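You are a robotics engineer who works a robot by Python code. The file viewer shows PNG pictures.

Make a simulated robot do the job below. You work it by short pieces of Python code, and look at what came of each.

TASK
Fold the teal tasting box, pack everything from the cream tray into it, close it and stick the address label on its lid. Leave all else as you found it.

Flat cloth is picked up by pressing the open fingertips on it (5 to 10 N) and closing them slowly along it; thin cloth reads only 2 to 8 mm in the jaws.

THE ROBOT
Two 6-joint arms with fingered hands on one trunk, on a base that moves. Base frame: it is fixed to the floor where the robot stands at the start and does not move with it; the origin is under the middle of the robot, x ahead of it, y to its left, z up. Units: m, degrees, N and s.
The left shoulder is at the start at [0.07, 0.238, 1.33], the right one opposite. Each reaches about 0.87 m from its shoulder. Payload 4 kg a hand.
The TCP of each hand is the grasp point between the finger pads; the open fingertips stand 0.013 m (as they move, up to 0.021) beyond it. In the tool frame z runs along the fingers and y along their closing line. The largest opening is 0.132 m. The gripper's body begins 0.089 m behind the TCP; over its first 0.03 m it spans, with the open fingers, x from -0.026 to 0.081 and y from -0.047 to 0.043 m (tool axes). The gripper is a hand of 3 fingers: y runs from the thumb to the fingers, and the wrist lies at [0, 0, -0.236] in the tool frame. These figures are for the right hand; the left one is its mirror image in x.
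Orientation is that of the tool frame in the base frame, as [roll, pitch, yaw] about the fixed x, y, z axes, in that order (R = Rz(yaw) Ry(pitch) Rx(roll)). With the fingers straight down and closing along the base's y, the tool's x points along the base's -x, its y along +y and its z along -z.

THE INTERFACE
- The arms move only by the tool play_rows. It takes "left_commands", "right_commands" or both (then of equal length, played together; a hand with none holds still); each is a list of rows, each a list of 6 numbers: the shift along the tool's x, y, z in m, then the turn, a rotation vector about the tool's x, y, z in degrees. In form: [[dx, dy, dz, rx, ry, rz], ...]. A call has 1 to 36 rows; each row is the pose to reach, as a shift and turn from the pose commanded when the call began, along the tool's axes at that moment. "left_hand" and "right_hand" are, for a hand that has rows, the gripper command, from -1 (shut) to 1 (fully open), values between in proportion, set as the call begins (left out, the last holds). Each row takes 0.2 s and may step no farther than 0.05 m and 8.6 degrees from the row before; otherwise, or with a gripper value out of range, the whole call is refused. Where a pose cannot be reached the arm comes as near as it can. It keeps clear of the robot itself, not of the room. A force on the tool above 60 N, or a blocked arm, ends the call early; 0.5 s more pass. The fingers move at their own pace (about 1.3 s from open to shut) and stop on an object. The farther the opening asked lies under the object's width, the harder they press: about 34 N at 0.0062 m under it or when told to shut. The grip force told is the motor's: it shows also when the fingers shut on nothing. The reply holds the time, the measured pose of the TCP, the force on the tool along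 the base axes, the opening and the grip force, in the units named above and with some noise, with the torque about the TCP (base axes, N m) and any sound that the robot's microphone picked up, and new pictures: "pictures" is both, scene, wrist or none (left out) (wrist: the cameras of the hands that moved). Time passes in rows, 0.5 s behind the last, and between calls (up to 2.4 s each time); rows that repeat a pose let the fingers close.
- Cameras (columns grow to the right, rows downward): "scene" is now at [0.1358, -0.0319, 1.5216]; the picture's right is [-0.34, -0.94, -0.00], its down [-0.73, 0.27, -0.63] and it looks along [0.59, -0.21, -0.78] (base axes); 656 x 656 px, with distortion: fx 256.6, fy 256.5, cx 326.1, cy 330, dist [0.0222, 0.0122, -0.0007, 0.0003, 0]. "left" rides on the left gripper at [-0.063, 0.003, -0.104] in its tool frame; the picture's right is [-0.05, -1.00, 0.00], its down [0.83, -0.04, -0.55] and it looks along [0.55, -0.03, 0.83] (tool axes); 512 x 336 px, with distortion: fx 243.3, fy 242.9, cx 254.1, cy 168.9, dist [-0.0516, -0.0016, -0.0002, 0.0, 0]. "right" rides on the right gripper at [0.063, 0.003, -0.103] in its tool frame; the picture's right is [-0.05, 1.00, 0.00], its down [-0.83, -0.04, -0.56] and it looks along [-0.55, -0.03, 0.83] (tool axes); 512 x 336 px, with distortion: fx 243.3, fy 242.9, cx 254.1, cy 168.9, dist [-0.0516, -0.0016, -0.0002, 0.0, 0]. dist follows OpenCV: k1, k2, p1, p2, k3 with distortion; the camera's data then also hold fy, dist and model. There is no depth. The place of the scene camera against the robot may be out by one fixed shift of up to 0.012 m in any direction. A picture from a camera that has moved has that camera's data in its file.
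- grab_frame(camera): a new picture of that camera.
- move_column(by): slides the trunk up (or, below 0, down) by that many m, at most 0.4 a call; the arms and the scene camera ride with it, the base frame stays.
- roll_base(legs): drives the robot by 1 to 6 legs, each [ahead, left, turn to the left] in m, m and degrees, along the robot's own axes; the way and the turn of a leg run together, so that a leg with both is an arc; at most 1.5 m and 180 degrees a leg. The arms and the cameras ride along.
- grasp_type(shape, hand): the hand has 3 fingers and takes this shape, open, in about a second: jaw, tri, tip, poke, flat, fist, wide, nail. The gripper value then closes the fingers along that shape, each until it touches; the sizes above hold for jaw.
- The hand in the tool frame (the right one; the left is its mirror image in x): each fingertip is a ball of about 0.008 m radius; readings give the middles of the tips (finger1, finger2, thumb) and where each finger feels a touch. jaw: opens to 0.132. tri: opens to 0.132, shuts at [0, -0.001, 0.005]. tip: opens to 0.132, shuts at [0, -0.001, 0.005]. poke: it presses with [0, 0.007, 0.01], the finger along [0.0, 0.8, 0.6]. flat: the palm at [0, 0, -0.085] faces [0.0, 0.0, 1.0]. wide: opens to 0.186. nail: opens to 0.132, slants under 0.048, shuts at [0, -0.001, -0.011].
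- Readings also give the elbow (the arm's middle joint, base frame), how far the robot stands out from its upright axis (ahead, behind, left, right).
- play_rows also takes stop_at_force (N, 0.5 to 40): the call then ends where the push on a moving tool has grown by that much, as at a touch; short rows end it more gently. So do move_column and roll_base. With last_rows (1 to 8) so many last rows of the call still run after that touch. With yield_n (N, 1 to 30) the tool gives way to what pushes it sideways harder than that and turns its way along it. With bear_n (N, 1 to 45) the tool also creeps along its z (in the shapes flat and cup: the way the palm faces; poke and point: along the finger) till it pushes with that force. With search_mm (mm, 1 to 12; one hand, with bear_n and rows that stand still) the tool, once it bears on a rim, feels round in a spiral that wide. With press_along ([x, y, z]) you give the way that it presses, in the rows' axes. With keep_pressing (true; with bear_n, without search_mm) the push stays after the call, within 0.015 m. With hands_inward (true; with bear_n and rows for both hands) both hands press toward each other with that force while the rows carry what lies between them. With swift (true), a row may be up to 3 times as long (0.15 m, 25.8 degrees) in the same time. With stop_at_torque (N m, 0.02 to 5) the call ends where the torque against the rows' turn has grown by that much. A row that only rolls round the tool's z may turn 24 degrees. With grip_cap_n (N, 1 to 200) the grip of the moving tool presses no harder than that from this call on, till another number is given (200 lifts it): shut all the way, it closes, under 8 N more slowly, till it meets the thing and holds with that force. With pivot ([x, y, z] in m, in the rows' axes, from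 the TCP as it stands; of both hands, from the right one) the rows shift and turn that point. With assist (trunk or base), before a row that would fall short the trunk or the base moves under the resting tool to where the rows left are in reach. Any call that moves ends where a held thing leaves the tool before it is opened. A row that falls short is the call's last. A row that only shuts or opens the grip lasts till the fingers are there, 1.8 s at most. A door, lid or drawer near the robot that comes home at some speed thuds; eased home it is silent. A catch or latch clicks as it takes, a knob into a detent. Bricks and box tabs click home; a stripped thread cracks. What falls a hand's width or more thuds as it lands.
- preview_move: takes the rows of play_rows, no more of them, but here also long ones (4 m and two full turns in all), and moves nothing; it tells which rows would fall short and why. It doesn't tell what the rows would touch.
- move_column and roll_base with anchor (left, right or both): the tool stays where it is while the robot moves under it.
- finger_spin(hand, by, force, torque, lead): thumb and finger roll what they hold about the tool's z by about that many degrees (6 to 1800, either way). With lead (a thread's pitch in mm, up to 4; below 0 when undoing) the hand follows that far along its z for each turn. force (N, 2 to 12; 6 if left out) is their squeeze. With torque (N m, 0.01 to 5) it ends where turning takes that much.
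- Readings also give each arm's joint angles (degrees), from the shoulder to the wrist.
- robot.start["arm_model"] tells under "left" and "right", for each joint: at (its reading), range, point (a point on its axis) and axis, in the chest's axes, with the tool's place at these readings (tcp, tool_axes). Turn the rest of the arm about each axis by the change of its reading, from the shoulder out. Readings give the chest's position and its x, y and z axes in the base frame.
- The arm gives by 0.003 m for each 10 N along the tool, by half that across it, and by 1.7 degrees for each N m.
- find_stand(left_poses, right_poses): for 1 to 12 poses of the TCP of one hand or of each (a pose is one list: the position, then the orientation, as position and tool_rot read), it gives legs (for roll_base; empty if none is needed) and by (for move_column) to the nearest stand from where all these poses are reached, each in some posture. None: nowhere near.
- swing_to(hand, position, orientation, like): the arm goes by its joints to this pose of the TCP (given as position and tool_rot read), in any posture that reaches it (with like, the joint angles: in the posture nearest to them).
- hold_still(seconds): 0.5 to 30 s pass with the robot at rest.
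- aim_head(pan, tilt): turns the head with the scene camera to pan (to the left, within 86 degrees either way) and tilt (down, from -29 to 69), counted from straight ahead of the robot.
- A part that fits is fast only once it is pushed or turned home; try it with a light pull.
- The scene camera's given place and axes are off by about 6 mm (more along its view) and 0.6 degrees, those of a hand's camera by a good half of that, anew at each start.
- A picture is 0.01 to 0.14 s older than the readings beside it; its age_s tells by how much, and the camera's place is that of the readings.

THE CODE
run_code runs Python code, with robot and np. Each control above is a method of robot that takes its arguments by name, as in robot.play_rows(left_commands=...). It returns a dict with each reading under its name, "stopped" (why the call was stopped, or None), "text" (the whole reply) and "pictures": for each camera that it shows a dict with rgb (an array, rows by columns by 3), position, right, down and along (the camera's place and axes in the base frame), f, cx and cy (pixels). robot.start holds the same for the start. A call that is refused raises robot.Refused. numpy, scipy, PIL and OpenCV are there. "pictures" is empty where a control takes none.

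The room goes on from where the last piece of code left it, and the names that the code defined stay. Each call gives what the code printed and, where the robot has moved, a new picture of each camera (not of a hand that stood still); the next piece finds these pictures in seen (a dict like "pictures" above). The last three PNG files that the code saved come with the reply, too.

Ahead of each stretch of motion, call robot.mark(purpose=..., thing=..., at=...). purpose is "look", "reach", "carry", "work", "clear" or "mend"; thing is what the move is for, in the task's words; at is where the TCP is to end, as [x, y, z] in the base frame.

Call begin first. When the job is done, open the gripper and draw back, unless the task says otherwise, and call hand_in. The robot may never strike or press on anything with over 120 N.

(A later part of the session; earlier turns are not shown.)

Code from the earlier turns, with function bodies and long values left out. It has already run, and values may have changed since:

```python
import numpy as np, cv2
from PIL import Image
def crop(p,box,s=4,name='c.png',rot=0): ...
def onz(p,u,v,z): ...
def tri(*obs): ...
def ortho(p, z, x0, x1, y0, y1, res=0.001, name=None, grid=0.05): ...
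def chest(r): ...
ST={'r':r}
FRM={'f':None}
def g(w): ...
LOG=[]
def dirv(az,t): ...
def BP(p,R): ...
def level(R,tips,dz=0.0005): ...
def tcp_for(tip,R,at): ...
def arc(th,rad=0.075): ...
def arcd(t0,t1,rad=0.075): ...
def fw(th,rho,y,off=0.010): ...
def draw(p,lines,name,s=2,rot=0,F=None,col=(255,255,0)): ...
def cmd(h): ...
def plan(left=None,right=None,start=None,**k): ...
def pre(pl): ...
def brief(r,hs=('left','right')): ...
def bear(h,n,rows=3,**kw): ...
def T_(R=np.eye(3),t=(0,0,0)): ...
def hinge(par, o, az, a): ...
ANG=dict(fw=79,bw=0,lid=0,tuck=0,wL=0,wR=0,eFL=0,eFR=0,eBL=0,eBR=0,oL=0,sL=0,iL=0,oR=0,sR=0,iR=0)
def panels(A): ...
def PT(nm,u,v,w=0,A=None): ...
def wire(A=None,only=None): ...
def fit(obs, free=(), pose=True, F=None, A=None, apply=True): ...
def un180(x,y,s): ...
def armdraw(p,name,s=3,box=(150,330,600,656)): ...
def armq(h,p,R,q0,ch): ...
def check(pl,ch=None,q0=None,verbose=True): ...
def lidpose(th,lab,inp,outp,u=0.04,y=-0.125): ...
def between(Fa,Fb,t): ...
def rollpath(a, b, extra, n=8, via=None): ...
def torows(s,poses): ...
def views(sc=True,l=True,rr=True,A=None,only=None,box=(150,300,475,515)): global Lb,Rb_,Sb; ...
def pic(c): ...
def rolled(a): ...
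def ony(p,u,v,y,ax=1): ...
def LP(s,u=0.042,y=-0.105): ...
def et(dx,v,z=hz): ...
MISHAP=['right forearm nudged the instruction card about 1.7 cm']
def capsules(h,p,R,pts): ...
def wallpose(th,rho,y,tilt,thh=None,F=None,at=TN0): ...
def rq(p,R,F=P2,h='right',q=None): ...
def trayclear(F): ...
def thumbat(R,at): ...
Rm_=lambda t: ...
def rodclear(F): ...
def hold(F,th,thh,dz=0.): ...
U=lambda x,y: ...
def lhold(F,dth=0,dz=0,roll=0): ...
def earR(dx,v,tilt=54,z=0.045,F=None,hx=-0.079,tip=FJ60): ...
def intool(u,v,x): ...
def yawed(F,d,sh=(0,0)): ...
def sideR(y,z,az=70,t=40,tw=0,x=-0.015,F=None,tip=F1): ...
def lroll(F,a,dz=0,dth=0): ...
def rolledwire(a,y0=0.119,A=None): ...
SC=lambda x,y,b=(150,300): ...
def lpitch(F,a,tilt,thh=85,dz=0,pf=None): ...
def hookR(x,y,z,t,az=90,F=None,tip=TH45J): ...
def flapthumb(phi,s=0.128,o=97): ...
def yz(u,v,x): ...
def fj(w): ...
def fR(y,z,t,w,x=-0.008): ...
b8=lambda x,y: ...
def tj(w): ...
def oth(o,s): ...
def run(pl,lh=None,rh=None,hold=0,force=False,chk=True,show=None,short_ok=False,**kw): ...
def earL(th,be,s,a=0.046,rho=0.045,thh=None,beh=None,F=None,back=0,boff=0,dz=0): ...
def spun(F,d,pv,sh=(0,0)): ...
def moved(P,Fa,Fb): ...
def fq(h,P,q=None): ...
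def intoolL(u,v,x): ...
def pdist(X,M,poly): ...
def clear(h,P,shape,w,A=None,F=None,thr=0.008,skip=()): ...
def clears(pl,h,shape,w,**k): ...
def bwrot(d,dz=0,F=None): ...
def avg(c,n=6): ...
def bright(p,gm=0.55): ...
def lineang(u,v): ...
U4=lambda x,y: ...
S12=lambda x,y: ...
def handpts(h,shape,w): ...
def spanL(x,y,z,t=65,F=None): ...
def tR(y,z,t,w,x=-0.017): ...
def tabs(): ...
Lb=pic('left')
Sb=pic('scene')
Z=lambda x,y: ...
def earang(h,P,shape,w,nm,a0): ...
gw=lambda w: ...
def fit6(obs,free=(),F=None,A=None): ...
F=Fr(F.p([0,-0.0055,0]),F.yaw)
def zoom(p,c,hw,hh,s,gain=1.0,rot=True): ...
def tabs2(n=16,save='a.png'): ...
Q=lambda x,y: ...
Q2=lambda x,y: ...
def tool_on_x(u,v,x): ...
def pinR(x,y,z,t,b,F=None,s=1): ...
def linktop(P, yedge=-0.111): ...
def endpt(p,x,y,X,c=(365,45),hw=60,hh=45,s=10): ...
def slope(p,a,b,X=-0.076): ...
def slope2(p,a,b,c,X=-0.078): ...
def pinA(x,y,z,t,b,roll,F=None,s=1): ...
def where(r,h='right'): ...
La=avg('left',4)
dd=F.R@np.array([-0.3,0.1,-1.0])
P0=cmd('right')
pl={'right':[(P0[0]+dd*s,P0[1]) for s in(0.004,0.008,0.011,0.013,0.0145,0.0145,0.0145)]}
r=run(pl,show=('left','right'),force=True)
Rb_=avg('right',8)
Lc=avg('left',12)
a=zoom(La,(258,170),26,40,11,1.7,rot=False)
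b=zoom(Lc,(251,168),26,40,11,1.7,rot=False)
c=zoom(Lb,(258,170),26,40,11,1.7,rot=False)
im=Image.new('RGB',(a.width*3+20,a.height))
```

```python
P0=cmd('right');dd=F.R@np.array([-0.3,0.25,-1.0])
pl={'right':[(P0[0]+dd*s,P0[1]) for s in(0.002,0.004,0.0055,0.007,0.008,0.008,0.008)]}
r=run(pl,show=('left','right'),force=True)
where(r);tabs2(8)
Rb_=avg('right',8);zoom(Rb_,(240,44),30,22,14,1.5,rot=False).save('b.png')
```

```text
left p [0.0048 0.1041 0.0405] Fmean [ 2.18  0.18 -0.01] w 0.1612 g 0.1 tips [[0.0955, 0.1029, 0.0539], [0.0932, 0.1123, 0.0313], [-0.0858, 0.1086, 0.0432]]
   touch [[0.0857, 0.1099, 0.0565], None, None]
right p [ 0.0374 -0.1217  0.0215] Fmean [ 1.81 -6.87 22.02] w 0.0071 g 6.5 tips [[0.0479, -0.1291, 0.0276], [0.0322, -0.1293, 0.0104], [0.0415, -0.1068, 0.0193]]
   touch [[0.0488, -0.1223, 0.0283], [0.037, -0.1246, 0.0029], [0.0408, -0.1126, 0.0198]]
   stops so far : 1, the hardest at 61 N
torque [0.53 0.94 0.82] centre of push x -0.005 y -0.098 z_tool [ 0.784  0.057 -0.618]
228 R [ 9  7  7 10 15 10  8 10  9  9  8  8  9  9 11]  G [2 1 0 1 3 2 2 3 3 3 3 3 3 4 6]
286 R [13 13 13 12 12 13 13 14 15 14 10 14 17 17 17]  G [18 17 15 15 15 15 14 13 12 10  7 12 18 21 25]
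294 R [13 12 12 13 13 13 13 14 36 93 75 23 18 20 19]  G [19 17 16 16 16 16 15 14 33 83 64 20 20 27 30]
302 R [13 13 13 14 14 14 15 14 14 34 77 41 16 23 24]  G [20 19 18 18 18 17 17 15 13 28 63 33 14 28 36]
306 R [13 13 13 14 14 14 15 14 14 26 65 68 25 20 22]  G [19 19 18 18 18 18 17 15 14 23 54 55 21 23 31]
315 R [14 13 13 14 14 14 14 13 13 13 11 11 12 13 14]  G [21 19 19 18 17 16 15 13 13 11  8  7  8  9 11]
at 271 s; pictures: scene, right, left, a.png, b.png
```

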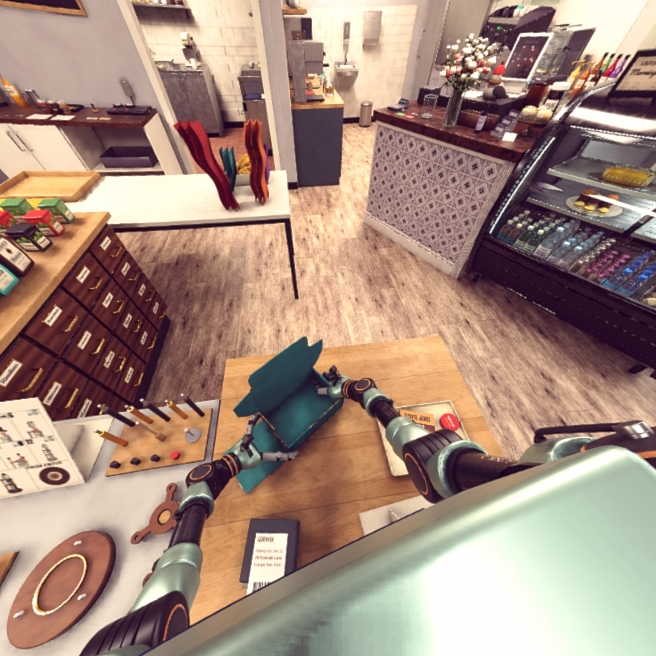

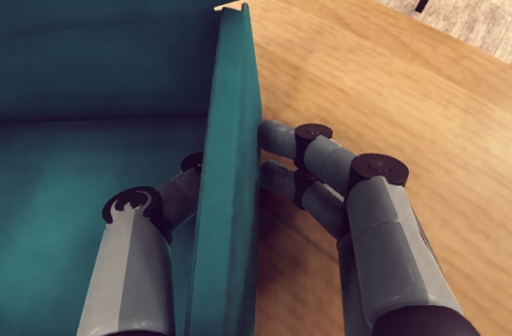

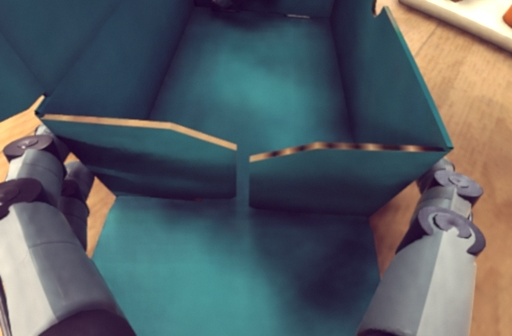

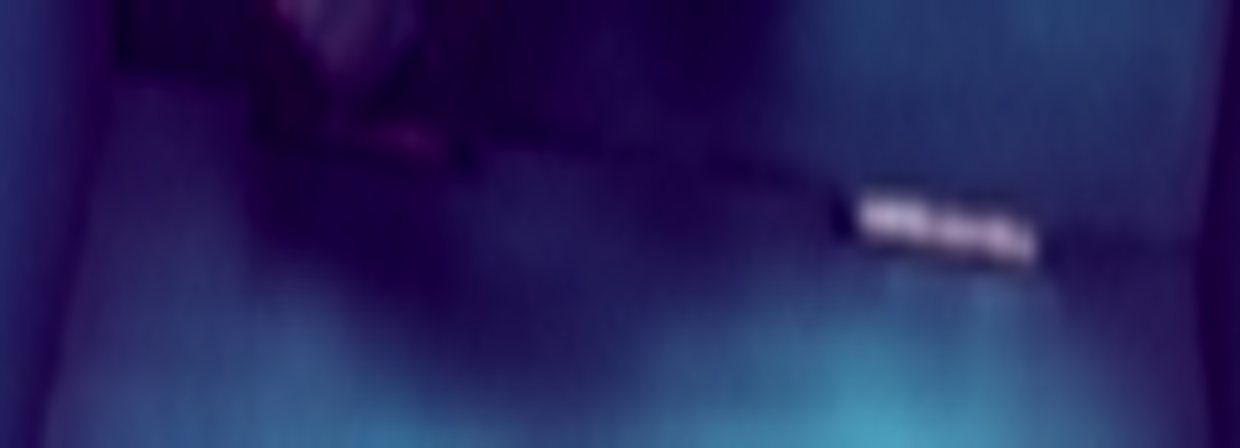

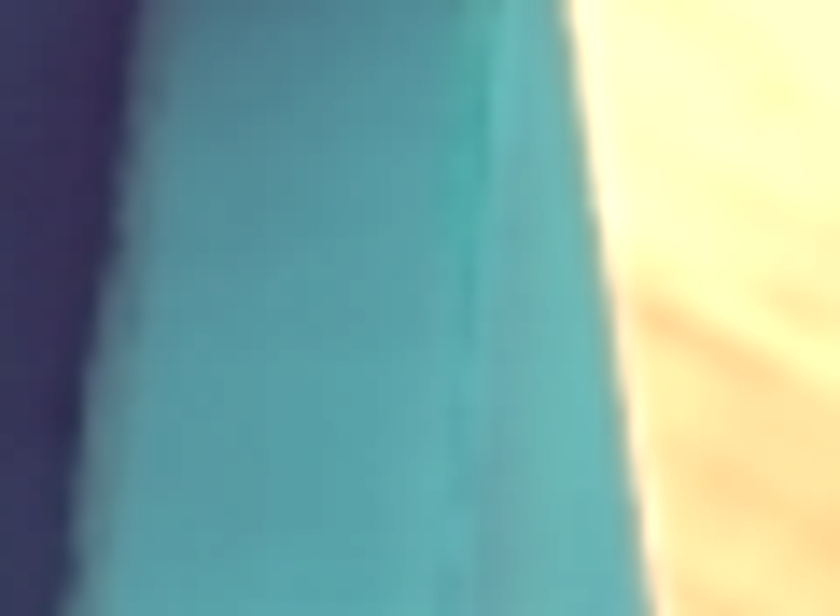

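```python
MISHAP.append('palm press slipped off the ridge of the right double wall (box slewed 2 deg)')
F=FRM['f'];w=0.03
P0=cmd('right');print(F.inv(P0[0]))
wr=[pinA(0.036,-0.119,0.04,3,53,180),pinA(0.034,-0.118,0.07,3,49,180),pinA(0.032,-0.117,0.106,5,41,180)]
wl=[spanL(0.003,0.158,0.036,65)]
pl=plan(left=wl,right=wr,v=0.02,rad=0.01)
check(pl)
robot.mark(purpose='mend',thing='front and back walls of the tasting box',at=wr[-1][0].tolist())
r=run(pl,rh=g(w),lh=gw(0.172),force=True)
views(box=(150,300,475,530));tabs2(1,'t.png')
draw(Rb_,wire(),'b.png',2,0);draw(Lb,wire(),'a.png',2,180);Image.open('c.png').save('c.png')
```

```text
[ 0.0314 -0.1163  0.0152]
left 6 rows ikerr 0.000 card 0.322 rods 0.197 q [ -1.   4.   0.  50.  89. -56. -33.] j2margin 9 j4min 47 |j5|max 89 |j6| 54-56 |j7|max 33
right 6 rows ikerr 0.000 card 0.025 rods 0.374 q [  5.  -0.   0.  75.  28. -48.  52.] j2margin 9 j4min 44 |j5|max 77 |j6| 24-48 |j7|max 52
left p [0.0031 0.1595 0.0348] F [ 0.2 -0.2  0.2] w 0.1706 g 0.1 tips [[0.0963, 0.1609, 0.0488], [0.0966, 0.1712, 0.0266], [-0.0924, 0.1683, 0.0389]]
right p [ 0.0337 -0.1169  0.1054] F [ 0.1 -0.7  0.6] w 0.0301 g 0.1 tips [[0.0459, -0.1385, 0.1073], [0.0289, -0.1377, 0.0917], [0.037, -0.0926, 0.1049]]
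   stops so far : 1, the hardest at 61 N
228 R [23 24 25 25 28 29 28 28 25 29 29 28 30 30 28]  G [62 66 70 74 82 82 80 85 82 92 89 87 89 94 94]
286 R [30 32 32 33 33 36 36 38 36 36 34 36 34 37 36]  G [ 99 104 101 106 109 117 119 130 130 133 133 136 139 145 145]
294 R [33 32 33 32 32 33 33 33 33 33 33 34 33 33 32]  G [106 104 106 104 109 111 117 119 122 125 122 128 128 133 130]
302 R [30 29 30 30 32 32 32 34 33 33 33 32 33 33 33]  G [ 92  92  96  96  99  99 101 109 106 111 114 114 119 122 122]
306 R [27 29 27 25 29 33 33 33 33 34 33 33 33 32 33]  G [ 78  85  82  82  87  92  94  99 101 106 106 109 106 109 114]
315 R [23 27 28 24 23 22 24 27 27 27 27 27 27 25 28]  G [48 55 60 55 58 58 62 70 72 72 70 70 72 70 76]
at 273 s; pictures: scene, right, left, b.png, a.png, c.png
```

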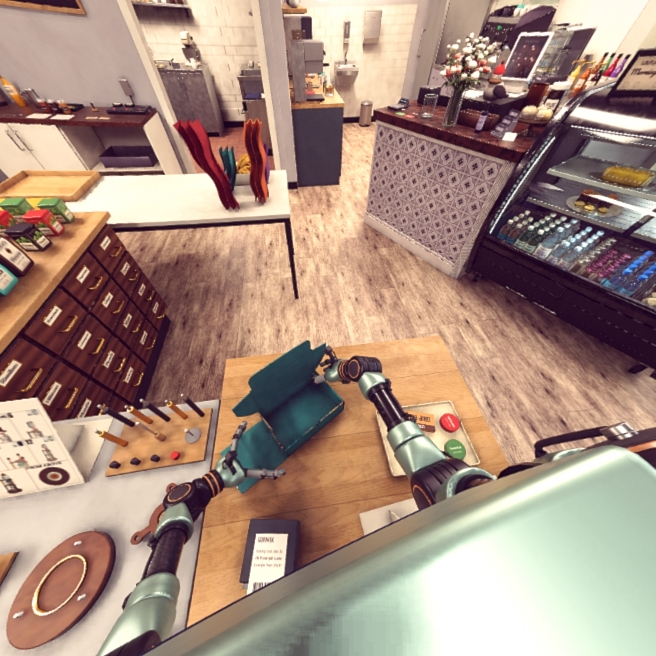

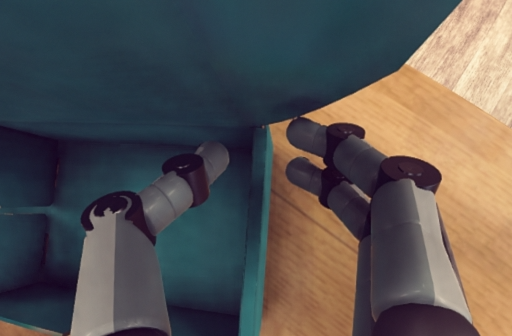

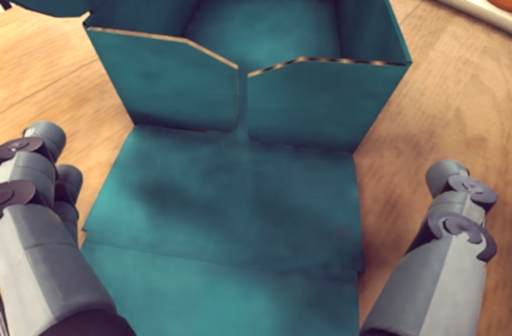

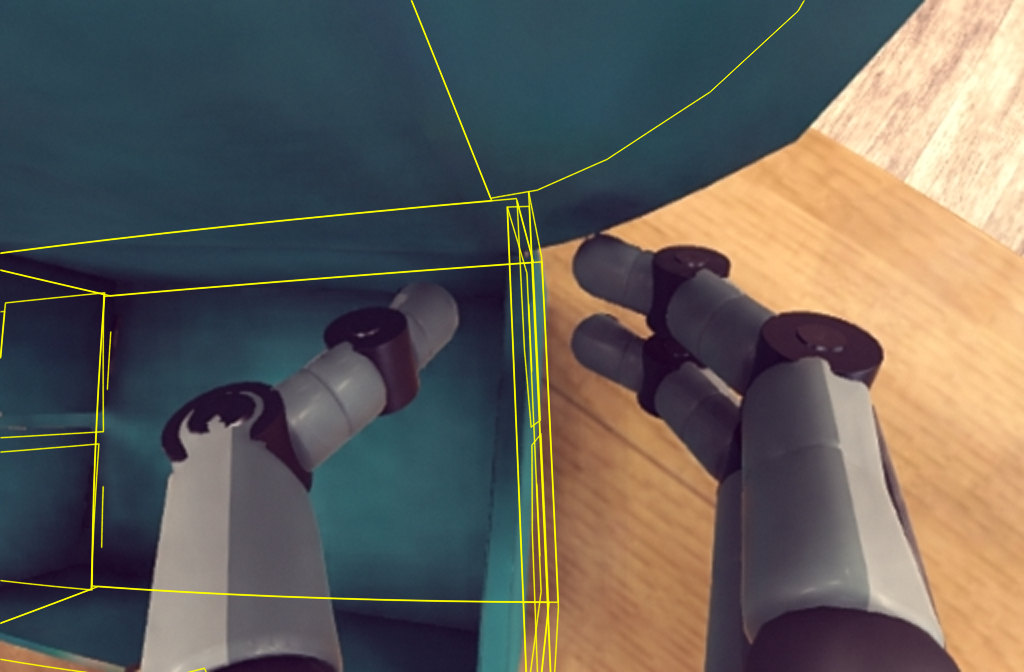

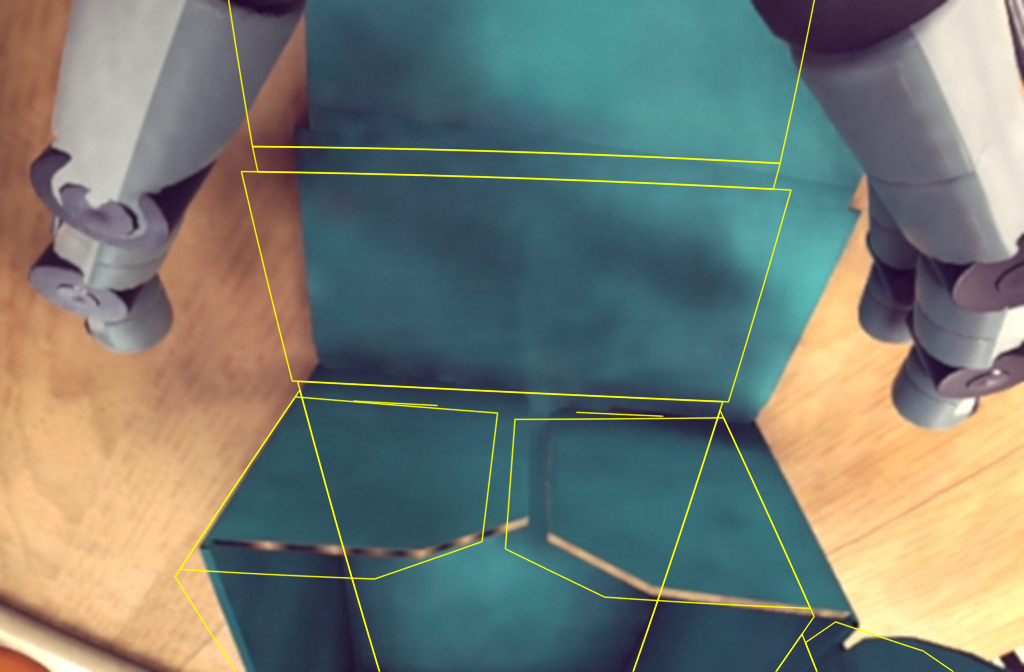

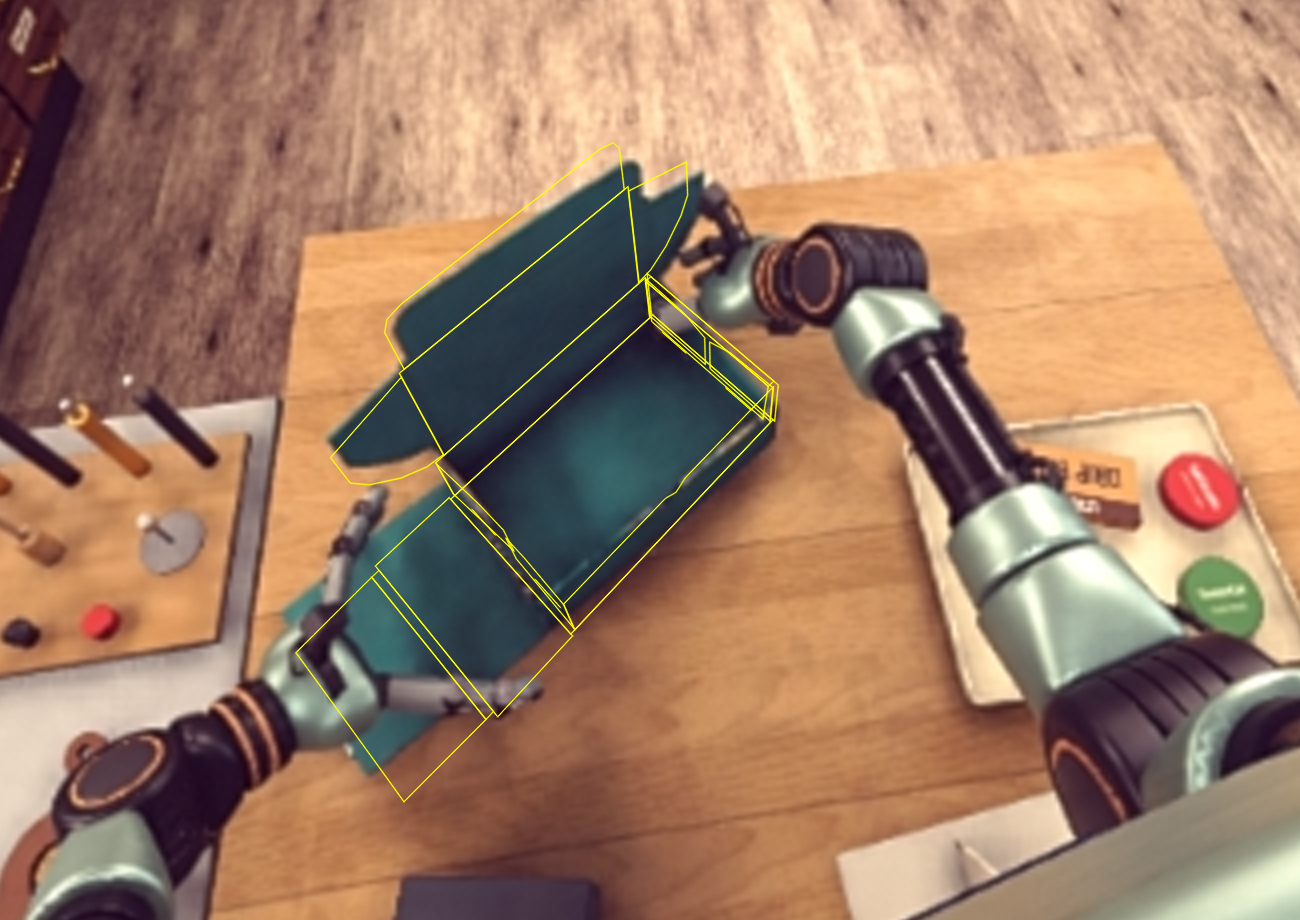

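```python
import inspect
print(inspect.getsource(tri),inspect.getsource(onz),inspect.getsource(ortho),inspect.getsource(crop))
views(True,True,True,ANG)
print(MISHAP)
```

```text
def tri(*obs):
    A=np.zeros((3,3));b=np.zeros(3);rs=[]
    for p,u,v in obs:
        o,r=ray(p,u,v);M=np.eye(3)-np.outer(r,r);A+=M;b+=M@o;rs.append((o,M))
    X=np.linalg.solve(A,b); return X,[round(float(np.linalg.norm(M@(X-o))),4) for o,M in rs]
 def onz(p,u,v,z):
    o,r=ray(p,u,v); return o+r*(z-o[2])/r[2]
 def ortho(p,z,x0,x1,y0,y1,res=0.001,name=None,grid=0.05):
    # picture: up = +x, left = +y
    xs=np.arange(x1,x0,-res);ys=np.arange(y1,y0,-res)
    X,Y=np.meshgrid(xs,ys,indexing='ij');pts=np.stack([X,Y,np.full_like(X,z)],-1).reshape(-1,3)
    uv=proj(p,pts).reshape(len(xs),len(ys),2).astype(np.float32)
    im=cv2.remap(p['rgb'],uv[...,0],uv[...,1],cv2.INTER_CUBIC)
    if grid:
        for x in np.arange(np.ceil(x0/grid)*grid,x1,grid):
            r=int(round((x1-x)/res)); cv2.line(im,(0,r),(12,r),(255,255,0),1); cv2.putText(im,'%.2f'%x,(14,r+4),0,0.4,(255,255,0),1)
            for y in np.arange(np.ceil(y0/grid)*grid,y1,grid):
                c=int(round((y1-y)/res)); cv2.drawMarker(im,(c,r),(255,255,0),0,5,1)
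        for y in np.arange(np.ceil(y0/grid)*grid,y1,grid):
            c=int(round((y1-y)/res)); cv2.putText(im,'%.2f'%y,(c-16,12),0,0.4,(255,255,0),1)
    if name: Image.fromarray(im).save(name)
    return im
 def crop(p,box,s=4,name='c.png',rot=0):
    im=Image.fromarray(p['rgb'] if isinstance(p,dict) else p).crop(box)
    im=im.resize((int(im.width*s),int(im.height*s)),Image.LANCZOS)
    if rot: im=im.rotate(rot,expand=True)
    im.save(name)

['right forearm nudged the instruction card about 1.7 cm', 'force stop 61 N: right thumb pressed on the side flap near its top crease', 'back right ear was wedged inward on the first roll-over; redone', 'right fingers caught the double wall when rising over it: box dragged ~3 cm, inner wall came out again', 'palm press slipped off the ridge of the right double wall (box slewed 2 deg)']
at 273 s; pictures: a.png, b.png, c.png
```

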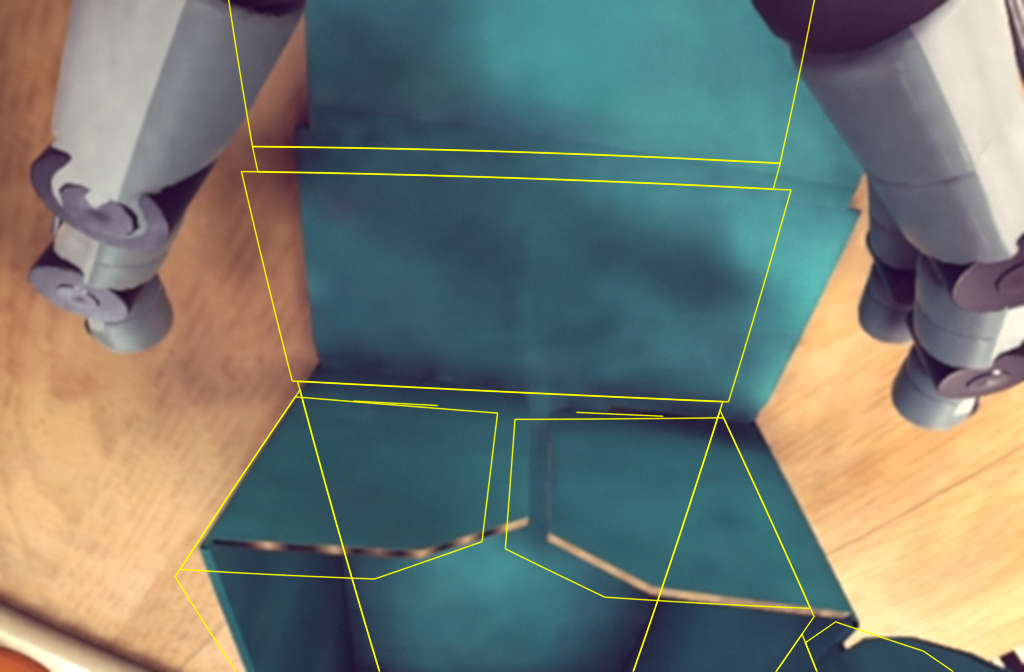

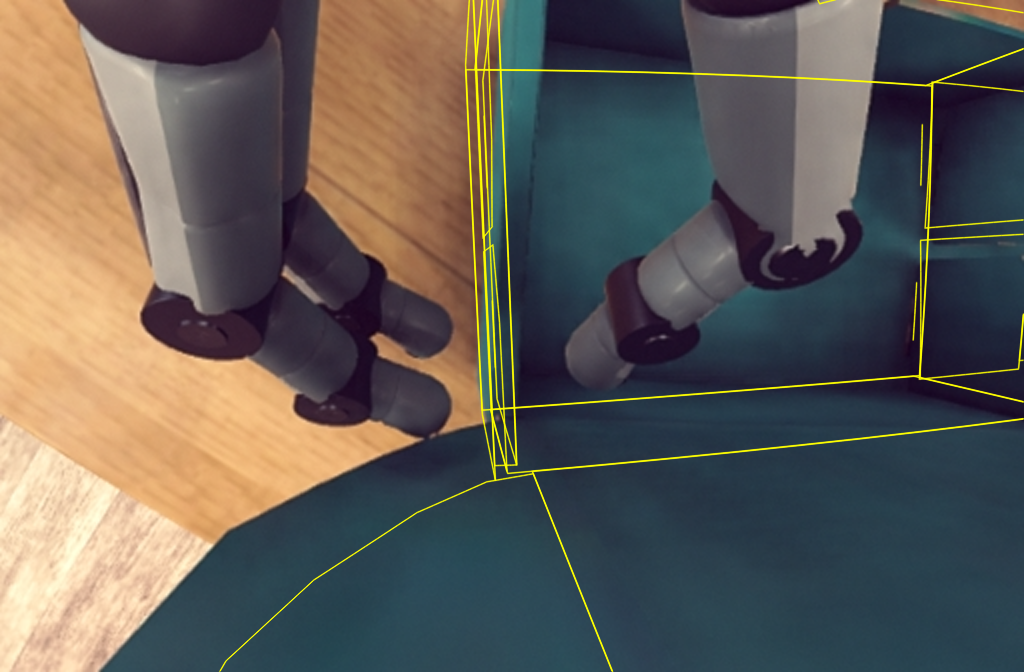

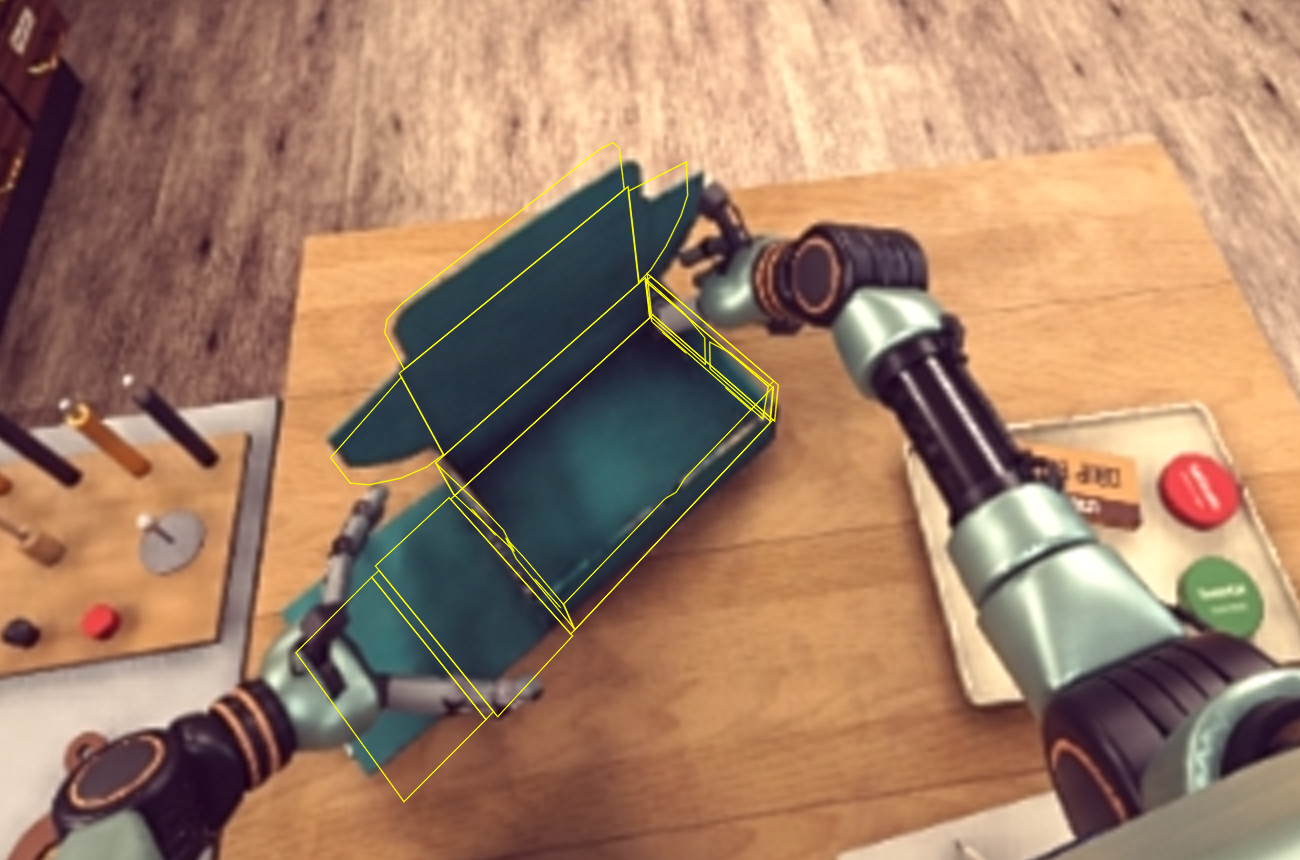

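```python
obs=[(Lb,U(203,547),'fw',(.074,-.115)),(Lb,U(857,620),'bw',(.074,.115)),(Lb,U(298,130),'oL',(.074,.078)),(Lb,U(859,210),'oL',(.074,-.078)),(Lb,U(318,362),'oL',(0,.078)),(Lb,U(757,415),'oL',(0,-.078)),
(Sb,SC(283,612),'iL',(.071,-.07)),(Sb,SC(368,775),'iL',(.071,.07)),(Sb,SC(702,173),'wR',(.064,.118)),(Sb,SC(328,440),'wL',(.064,-.118)),(Sb,SC(776,432),'fw',(.074,.115))]
Fold=FRM['f']
fit(obs,free=('oL','lid'),apply=False)
T,A2=fit6(obs,free=('oL','lid'))
F=fit(obs,free=('oL','lid'))
views(True,True,True,ANG,box=(150,300,475,530))
brief(ST['r'])
```

```text
shift [-0.0005  0.005 ] dyaw -6.1 {'oL': np.float64(0.6), 'lid': np.float64(1.6)} res px [1.6 2.7 0.5 0.7 4.1 1.7 2.  1.6 1.1 1.3 6.2] W [0.5168 0.0452] 32.5
shift [-0.0011  0.0047  0.0022] rot [-1.   0.4 -6.3] {'oL': np.float64(1.6), 'lid': np.float64(2.3)} res [0.9 1.3 0.3 1.9 3.8 1.3 1.7 1.3 0.7 2.1 6.4]
corner z [np.float64(0.0049), np.float64(0.004), np.float64(0.0005), np.float64(-0.0004)]
shift [-0.0005  0.005 ] dyaw -6.1 {'oL': np.float64(0.6), 'lid': np.float64(1.6)} res px [1.6 2.7 0.5 0.7 4.1 1.7 2.  1.6 1.1 1.3 6.2] W [0.5168 0.0452] 32.5
left p [-0.0128  0.154   0.0348] F [ 0.2 -0.2  0.2] w 0.1706 g 0.1 tips [[0.0798, 0.1653, 0.0488], [0.079, 0.1755, 0.0266], [-0.1086, 0.1526, 0.0389]]
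right p [ 0.0469 -0.1176  0.1054] F [ 0.1 -0.7  0.6] w 0.0301 g 0.1 tips [[0.0612, -0.1378, 0.1073], [0.0443, -0.1388, 0.0917], [0.0476, -0.0932, 0.1049]]
   stops so far : 1, the hardest at 61 N
at 273 s; pictures: a.png, b.png, c.png
```

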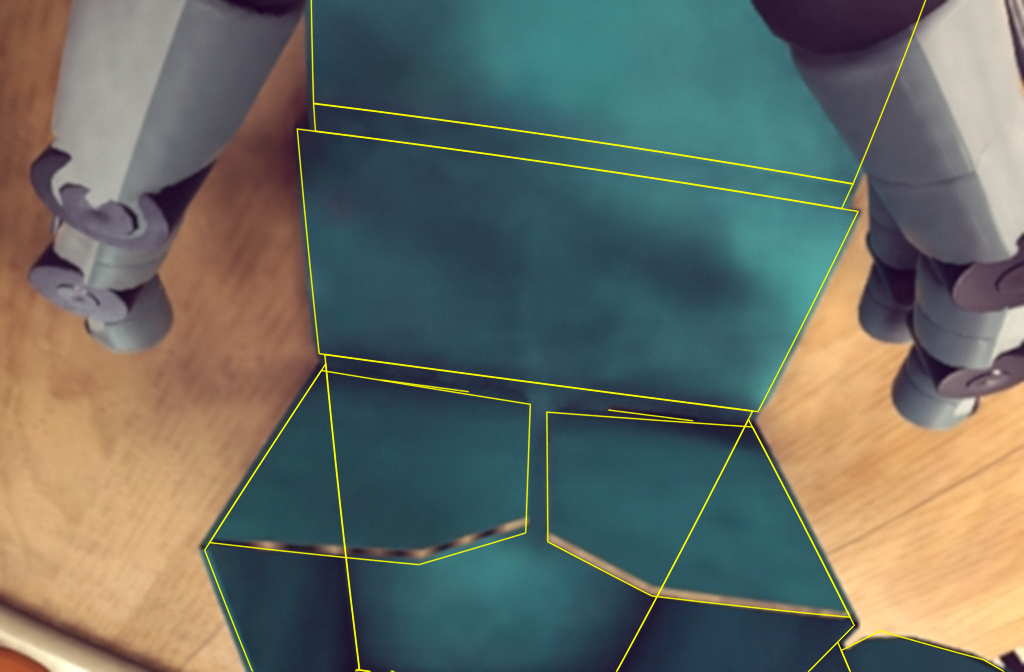

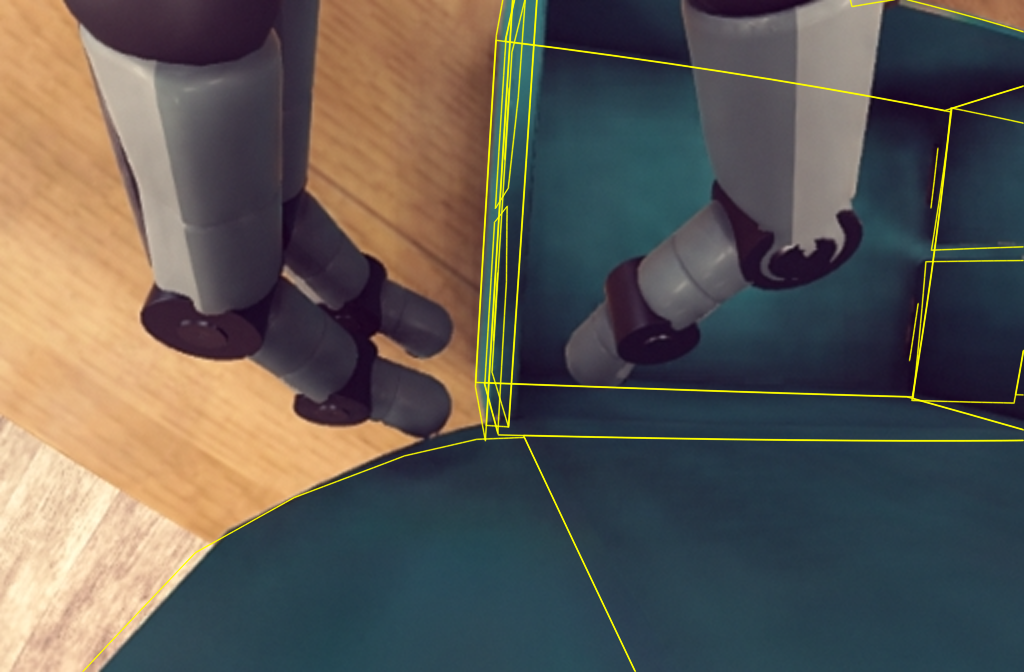

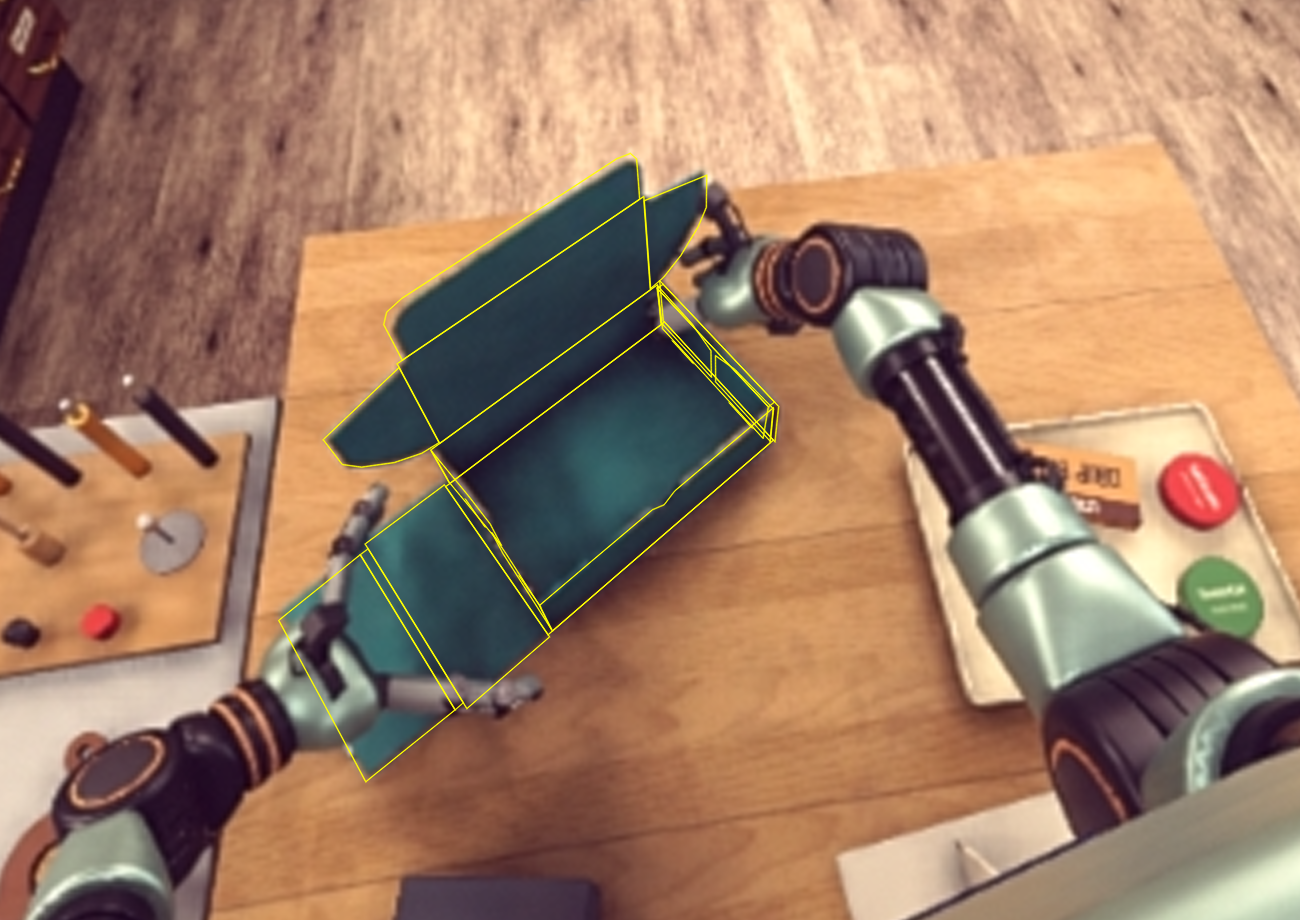

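```python
La=avg('left',10);Ra=avg('right',10)
print([ (i,l[:0]) for i,l in enumerate(LOG) if any(k in l.lower() for k in('click','sound','heard','microphone','thud'))])
c=U(535,470);zoom(La,(int(c[0]),int(c[1])),50,50,9,2.0).save('a.png')
c=U(505,400);zoom(Ra,(int(c[0]),int(c[1])),45,45,10,2.2).save('b.png')
c=U(530,100);zoom(Ra,(int(c[0]),int(c[1])),50,50,9,1.8).save('c.png')
print(F.inv(np.array(La['position'])),F.inv(np.array(Ra['position'])))
print(LOG[-1])
```

```text
[]
[-0.0157  0.2205  0.1388] [ 0.0264 -0.1312  0.2242]
time: 272.6
left_position: [0.9143, -0.2321, 0.8138]
left_tool_rot: [-179.6, 65.2, 119.6]
left_force: [0.3, -0.1, 0.2]
left_ft_torque: [-0.02, -0.01, 0.01]
left_width: 0.1706
left_finger_force: 0.1
left_shape: wide
left_fingertips: [[-0.0121, 0.0932, -0.0078], [0.0123, 0.0935, -0.0078], [-0.0001, -0.0955, -0.009]]
left_joint angles: [-1.3, 3.9, 0.0, 51.5, 88.7, -56.8, -32.5]
left_elbow: [0.5867, -0.0733, 1.1383]
right_position: [1.0775, -0.4573, 0.8844]
right_tool_rot: [-173.2, -40.9, 25.3]
right_force: [0.4, -0.6, 0.6]
right_ft_torque: [0.01, 0.02, 0.0]
right_width: 0.0301
right_finger_force: 0.1
right_shape: jaw
right_fingertips: [[0.0116, 0.0214, 0.0051], [-0.0114, 0.0219, 0.0057], [0.0008, -0.0241, 0.0042]]
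right_joint angles: [4.2, -0.5, 0.0, 76.6, 28.1, -47.9, 52.1]
right_elbow: [0.641, -0.5653, 1.1423]
left joints allow a turn about the tool's z of: [140.0, -200.0]
right joints allow a turn about the tool's z of: [120.0, -220.0]
trunk travel left (down, up): [-0.906, 0.034]
robot x, y, heading: [0.5041, -0.3369, 2.7]
stands out: [0.598, 0.268, 0.329, 0.293]
chest position: [0.5088, -0.336, 1.4598]
chest axes: [[0.9988, 0.0494, -0.0017], [-0.0494, 0.9988, 0.0], [0.0017, 0.0001, 1.0]]
head pan, tilt: [-20.0, 51.1]
stops so far: 1, the hardest at 61 N
at 273 s; pictures: a.png, b.png, c.png
```

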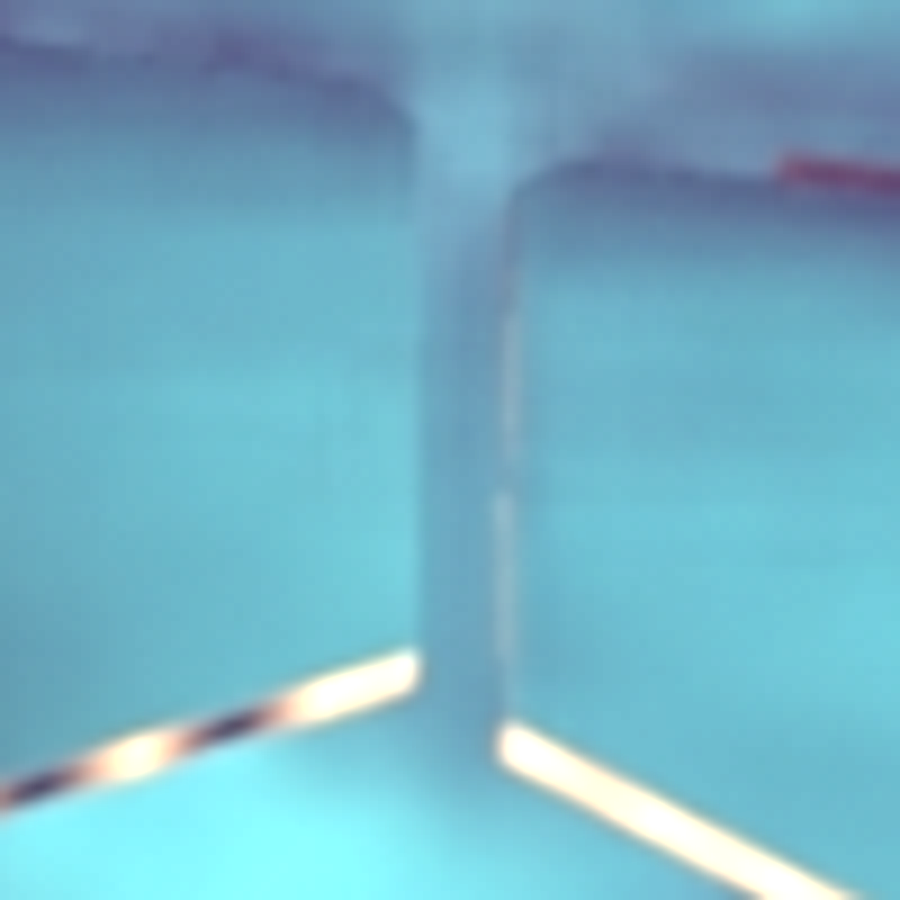

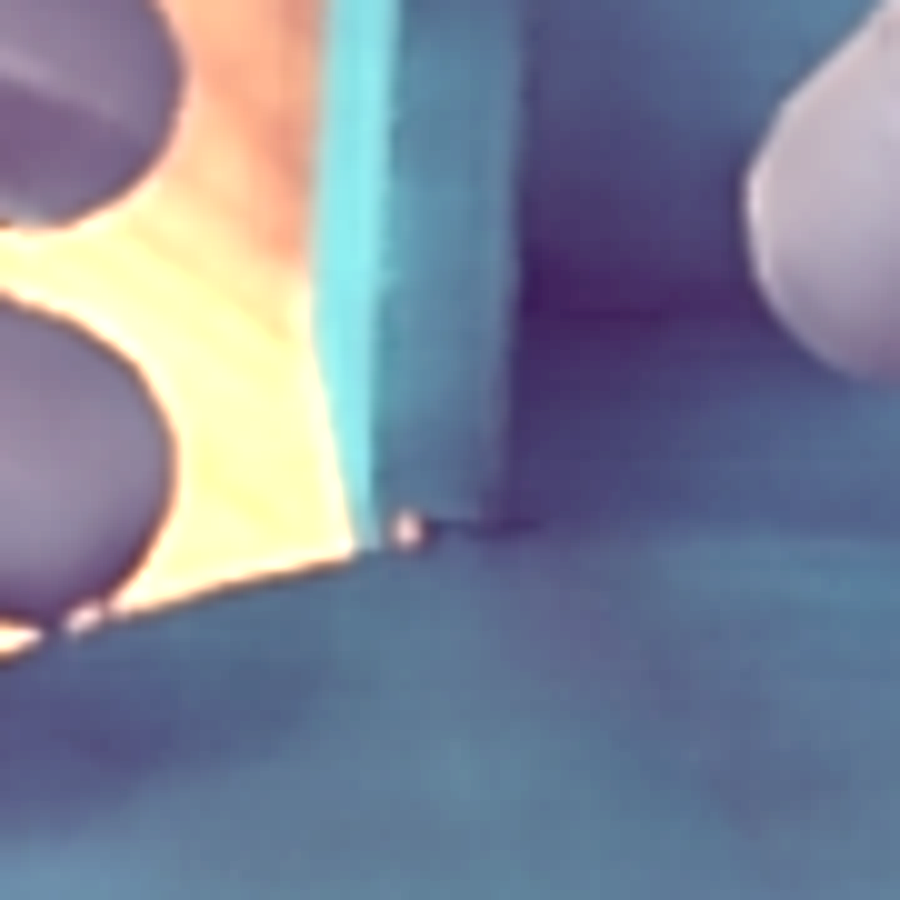

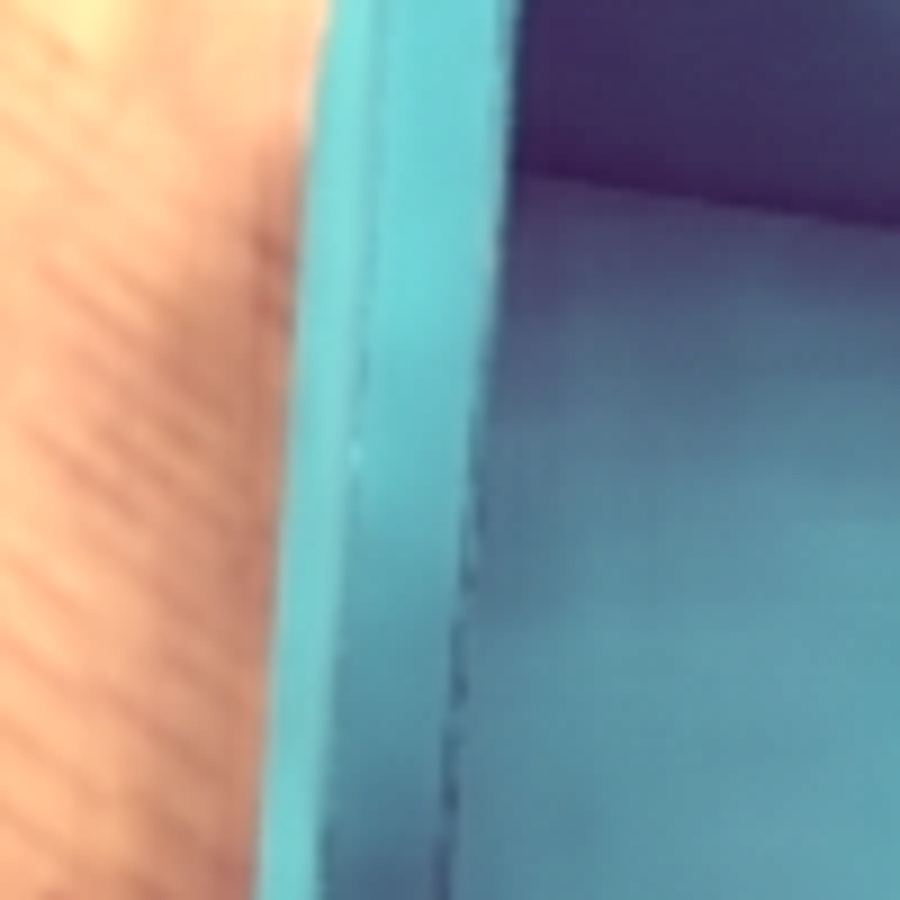

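```python
ANG.update({'sR':71,'iR':109,'eFL':96,'eBL':94})
ch=chest(ST['r'])
for y,z,t in((0.02,0.04,45),(0.0,0.04,50),(-0.02,0.04,52),(0.04,0.035,40),(0.02,0.045,50),(0.0,0.045,55),(0.05,0.035,45)):
    P=spanL(0,y,z,t);q,e,cd,rd,j2=armq('left',*P,ST['r']['left_joint angles'],ch)
    print(y,z,t,'err %.3f j2 %.1f rod %.3f'%(e,j2,rd),q.round(0),'|',clear('left',P,'jaw',0.095),'|',clear('left',P,'jaw',0.05))
for x in(-0.01,0,0.01):
    P=fR(-0.1125,0.089,7,0.04,x);q,e,cd,rd,j2=armq('right',*P,[4,0,0,76,28,-48,-20],ch);print('R',x,'err %.3f j2 %.1f card %.3f'%(e,j2,cd),q.round(0),clear('right',P,'jaw',0.04))
print(F.R.T@cmd('right')[1]);print(F.R.T@fR(-0.1125,0.089,7,0.04,0)[1])
```

```text
0.02 0.04 45 err 0.000 j2 -3.3 rod 0.191 [ 10. -13.   0.  52.  38. -51.  -1.] | fw-th2 -1, bw-f12 -1, lid-f22 -1 | 
0.0 0.04 50 err 0.000 j2 -3.2 rod 0.190 [ 13. -13.   0.  44.  48. -47.  -9.] | fw-th2 -1, bw-f12 -1, lid-f22 -1 | 
-0.02 0.04 52 err 0.000 j2 -4.1 rod 0.194 [ 17. -14.   0.  36.  53. -44. -14.] | fw-th2 -1, bw-f12 -1, lid-f22 -1 | 
0.04 0.035 40 err 0.000 j2 -3.3 rod 0.192 [  8. -13.   0.  56.  31. -53.   4.] | fw-th2 -1, bw-f12 -1, eBL-f12 5, lid-f22 -1 | eBL-f12 5
0.02 0.045 50 err 0.000 j2 -1.8 rod 0.185 [  9. -11.   0.  51.  48. -50.  -8.] | fw-th2 -1, bw-f12 -1, lid-f22 -1 | 
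0.0 0.045 55 err 0.000 j2 -1.8 rod 0.185 [ 14. -11.   0.  41.  58. -48. -17.] | fw-th2 -1, bw-f12 -1, lid-f22 -1 | 
0.05 0.035 45 err 0.000 j2 -0.6 rod 0.183 [  7. -10.   0.  56.  41. -53.  -2.] | fw-th2 -1, bw-f12 -1, eFL-th2 2, eBL-f12 -9, lid-f22 -1 | eFL-th2 2, eBL-f12 -9
R -0.01 err 0.000 j2 8.2 card 0.111 [  23.   -2.    0.   59.    5.  -85. -110.] oR-f20t 5, sR-f10t 1, iR-f10t 1
R 0 err 0.000 j2 8.5 card 0.122 [  25.   -2.    0.   56.    5.  -83. -110.] oR-f20t 5, sR-f10t 1, iR-f10t 1
R 0.01 err 0.000 j2 8.8 card 0.134 [  28.   -3.    0.   52.    4.  -82. -110.] oR-f20t 5, sR-f10t 1, iR-f10t 1
[[ 0.7565  0.1051  0.6455]
 [ 0.0228 -0.9906  0.1346]
 [ 0.6536 -0.0872 -0.7518]]
[[-1.      0.      0.    ]
 [ 0.      0.9925  0.1219]
 [ 0.      0.1219 -0.9925]]
at 273 s; pictures: none, as the robot has not moved
```

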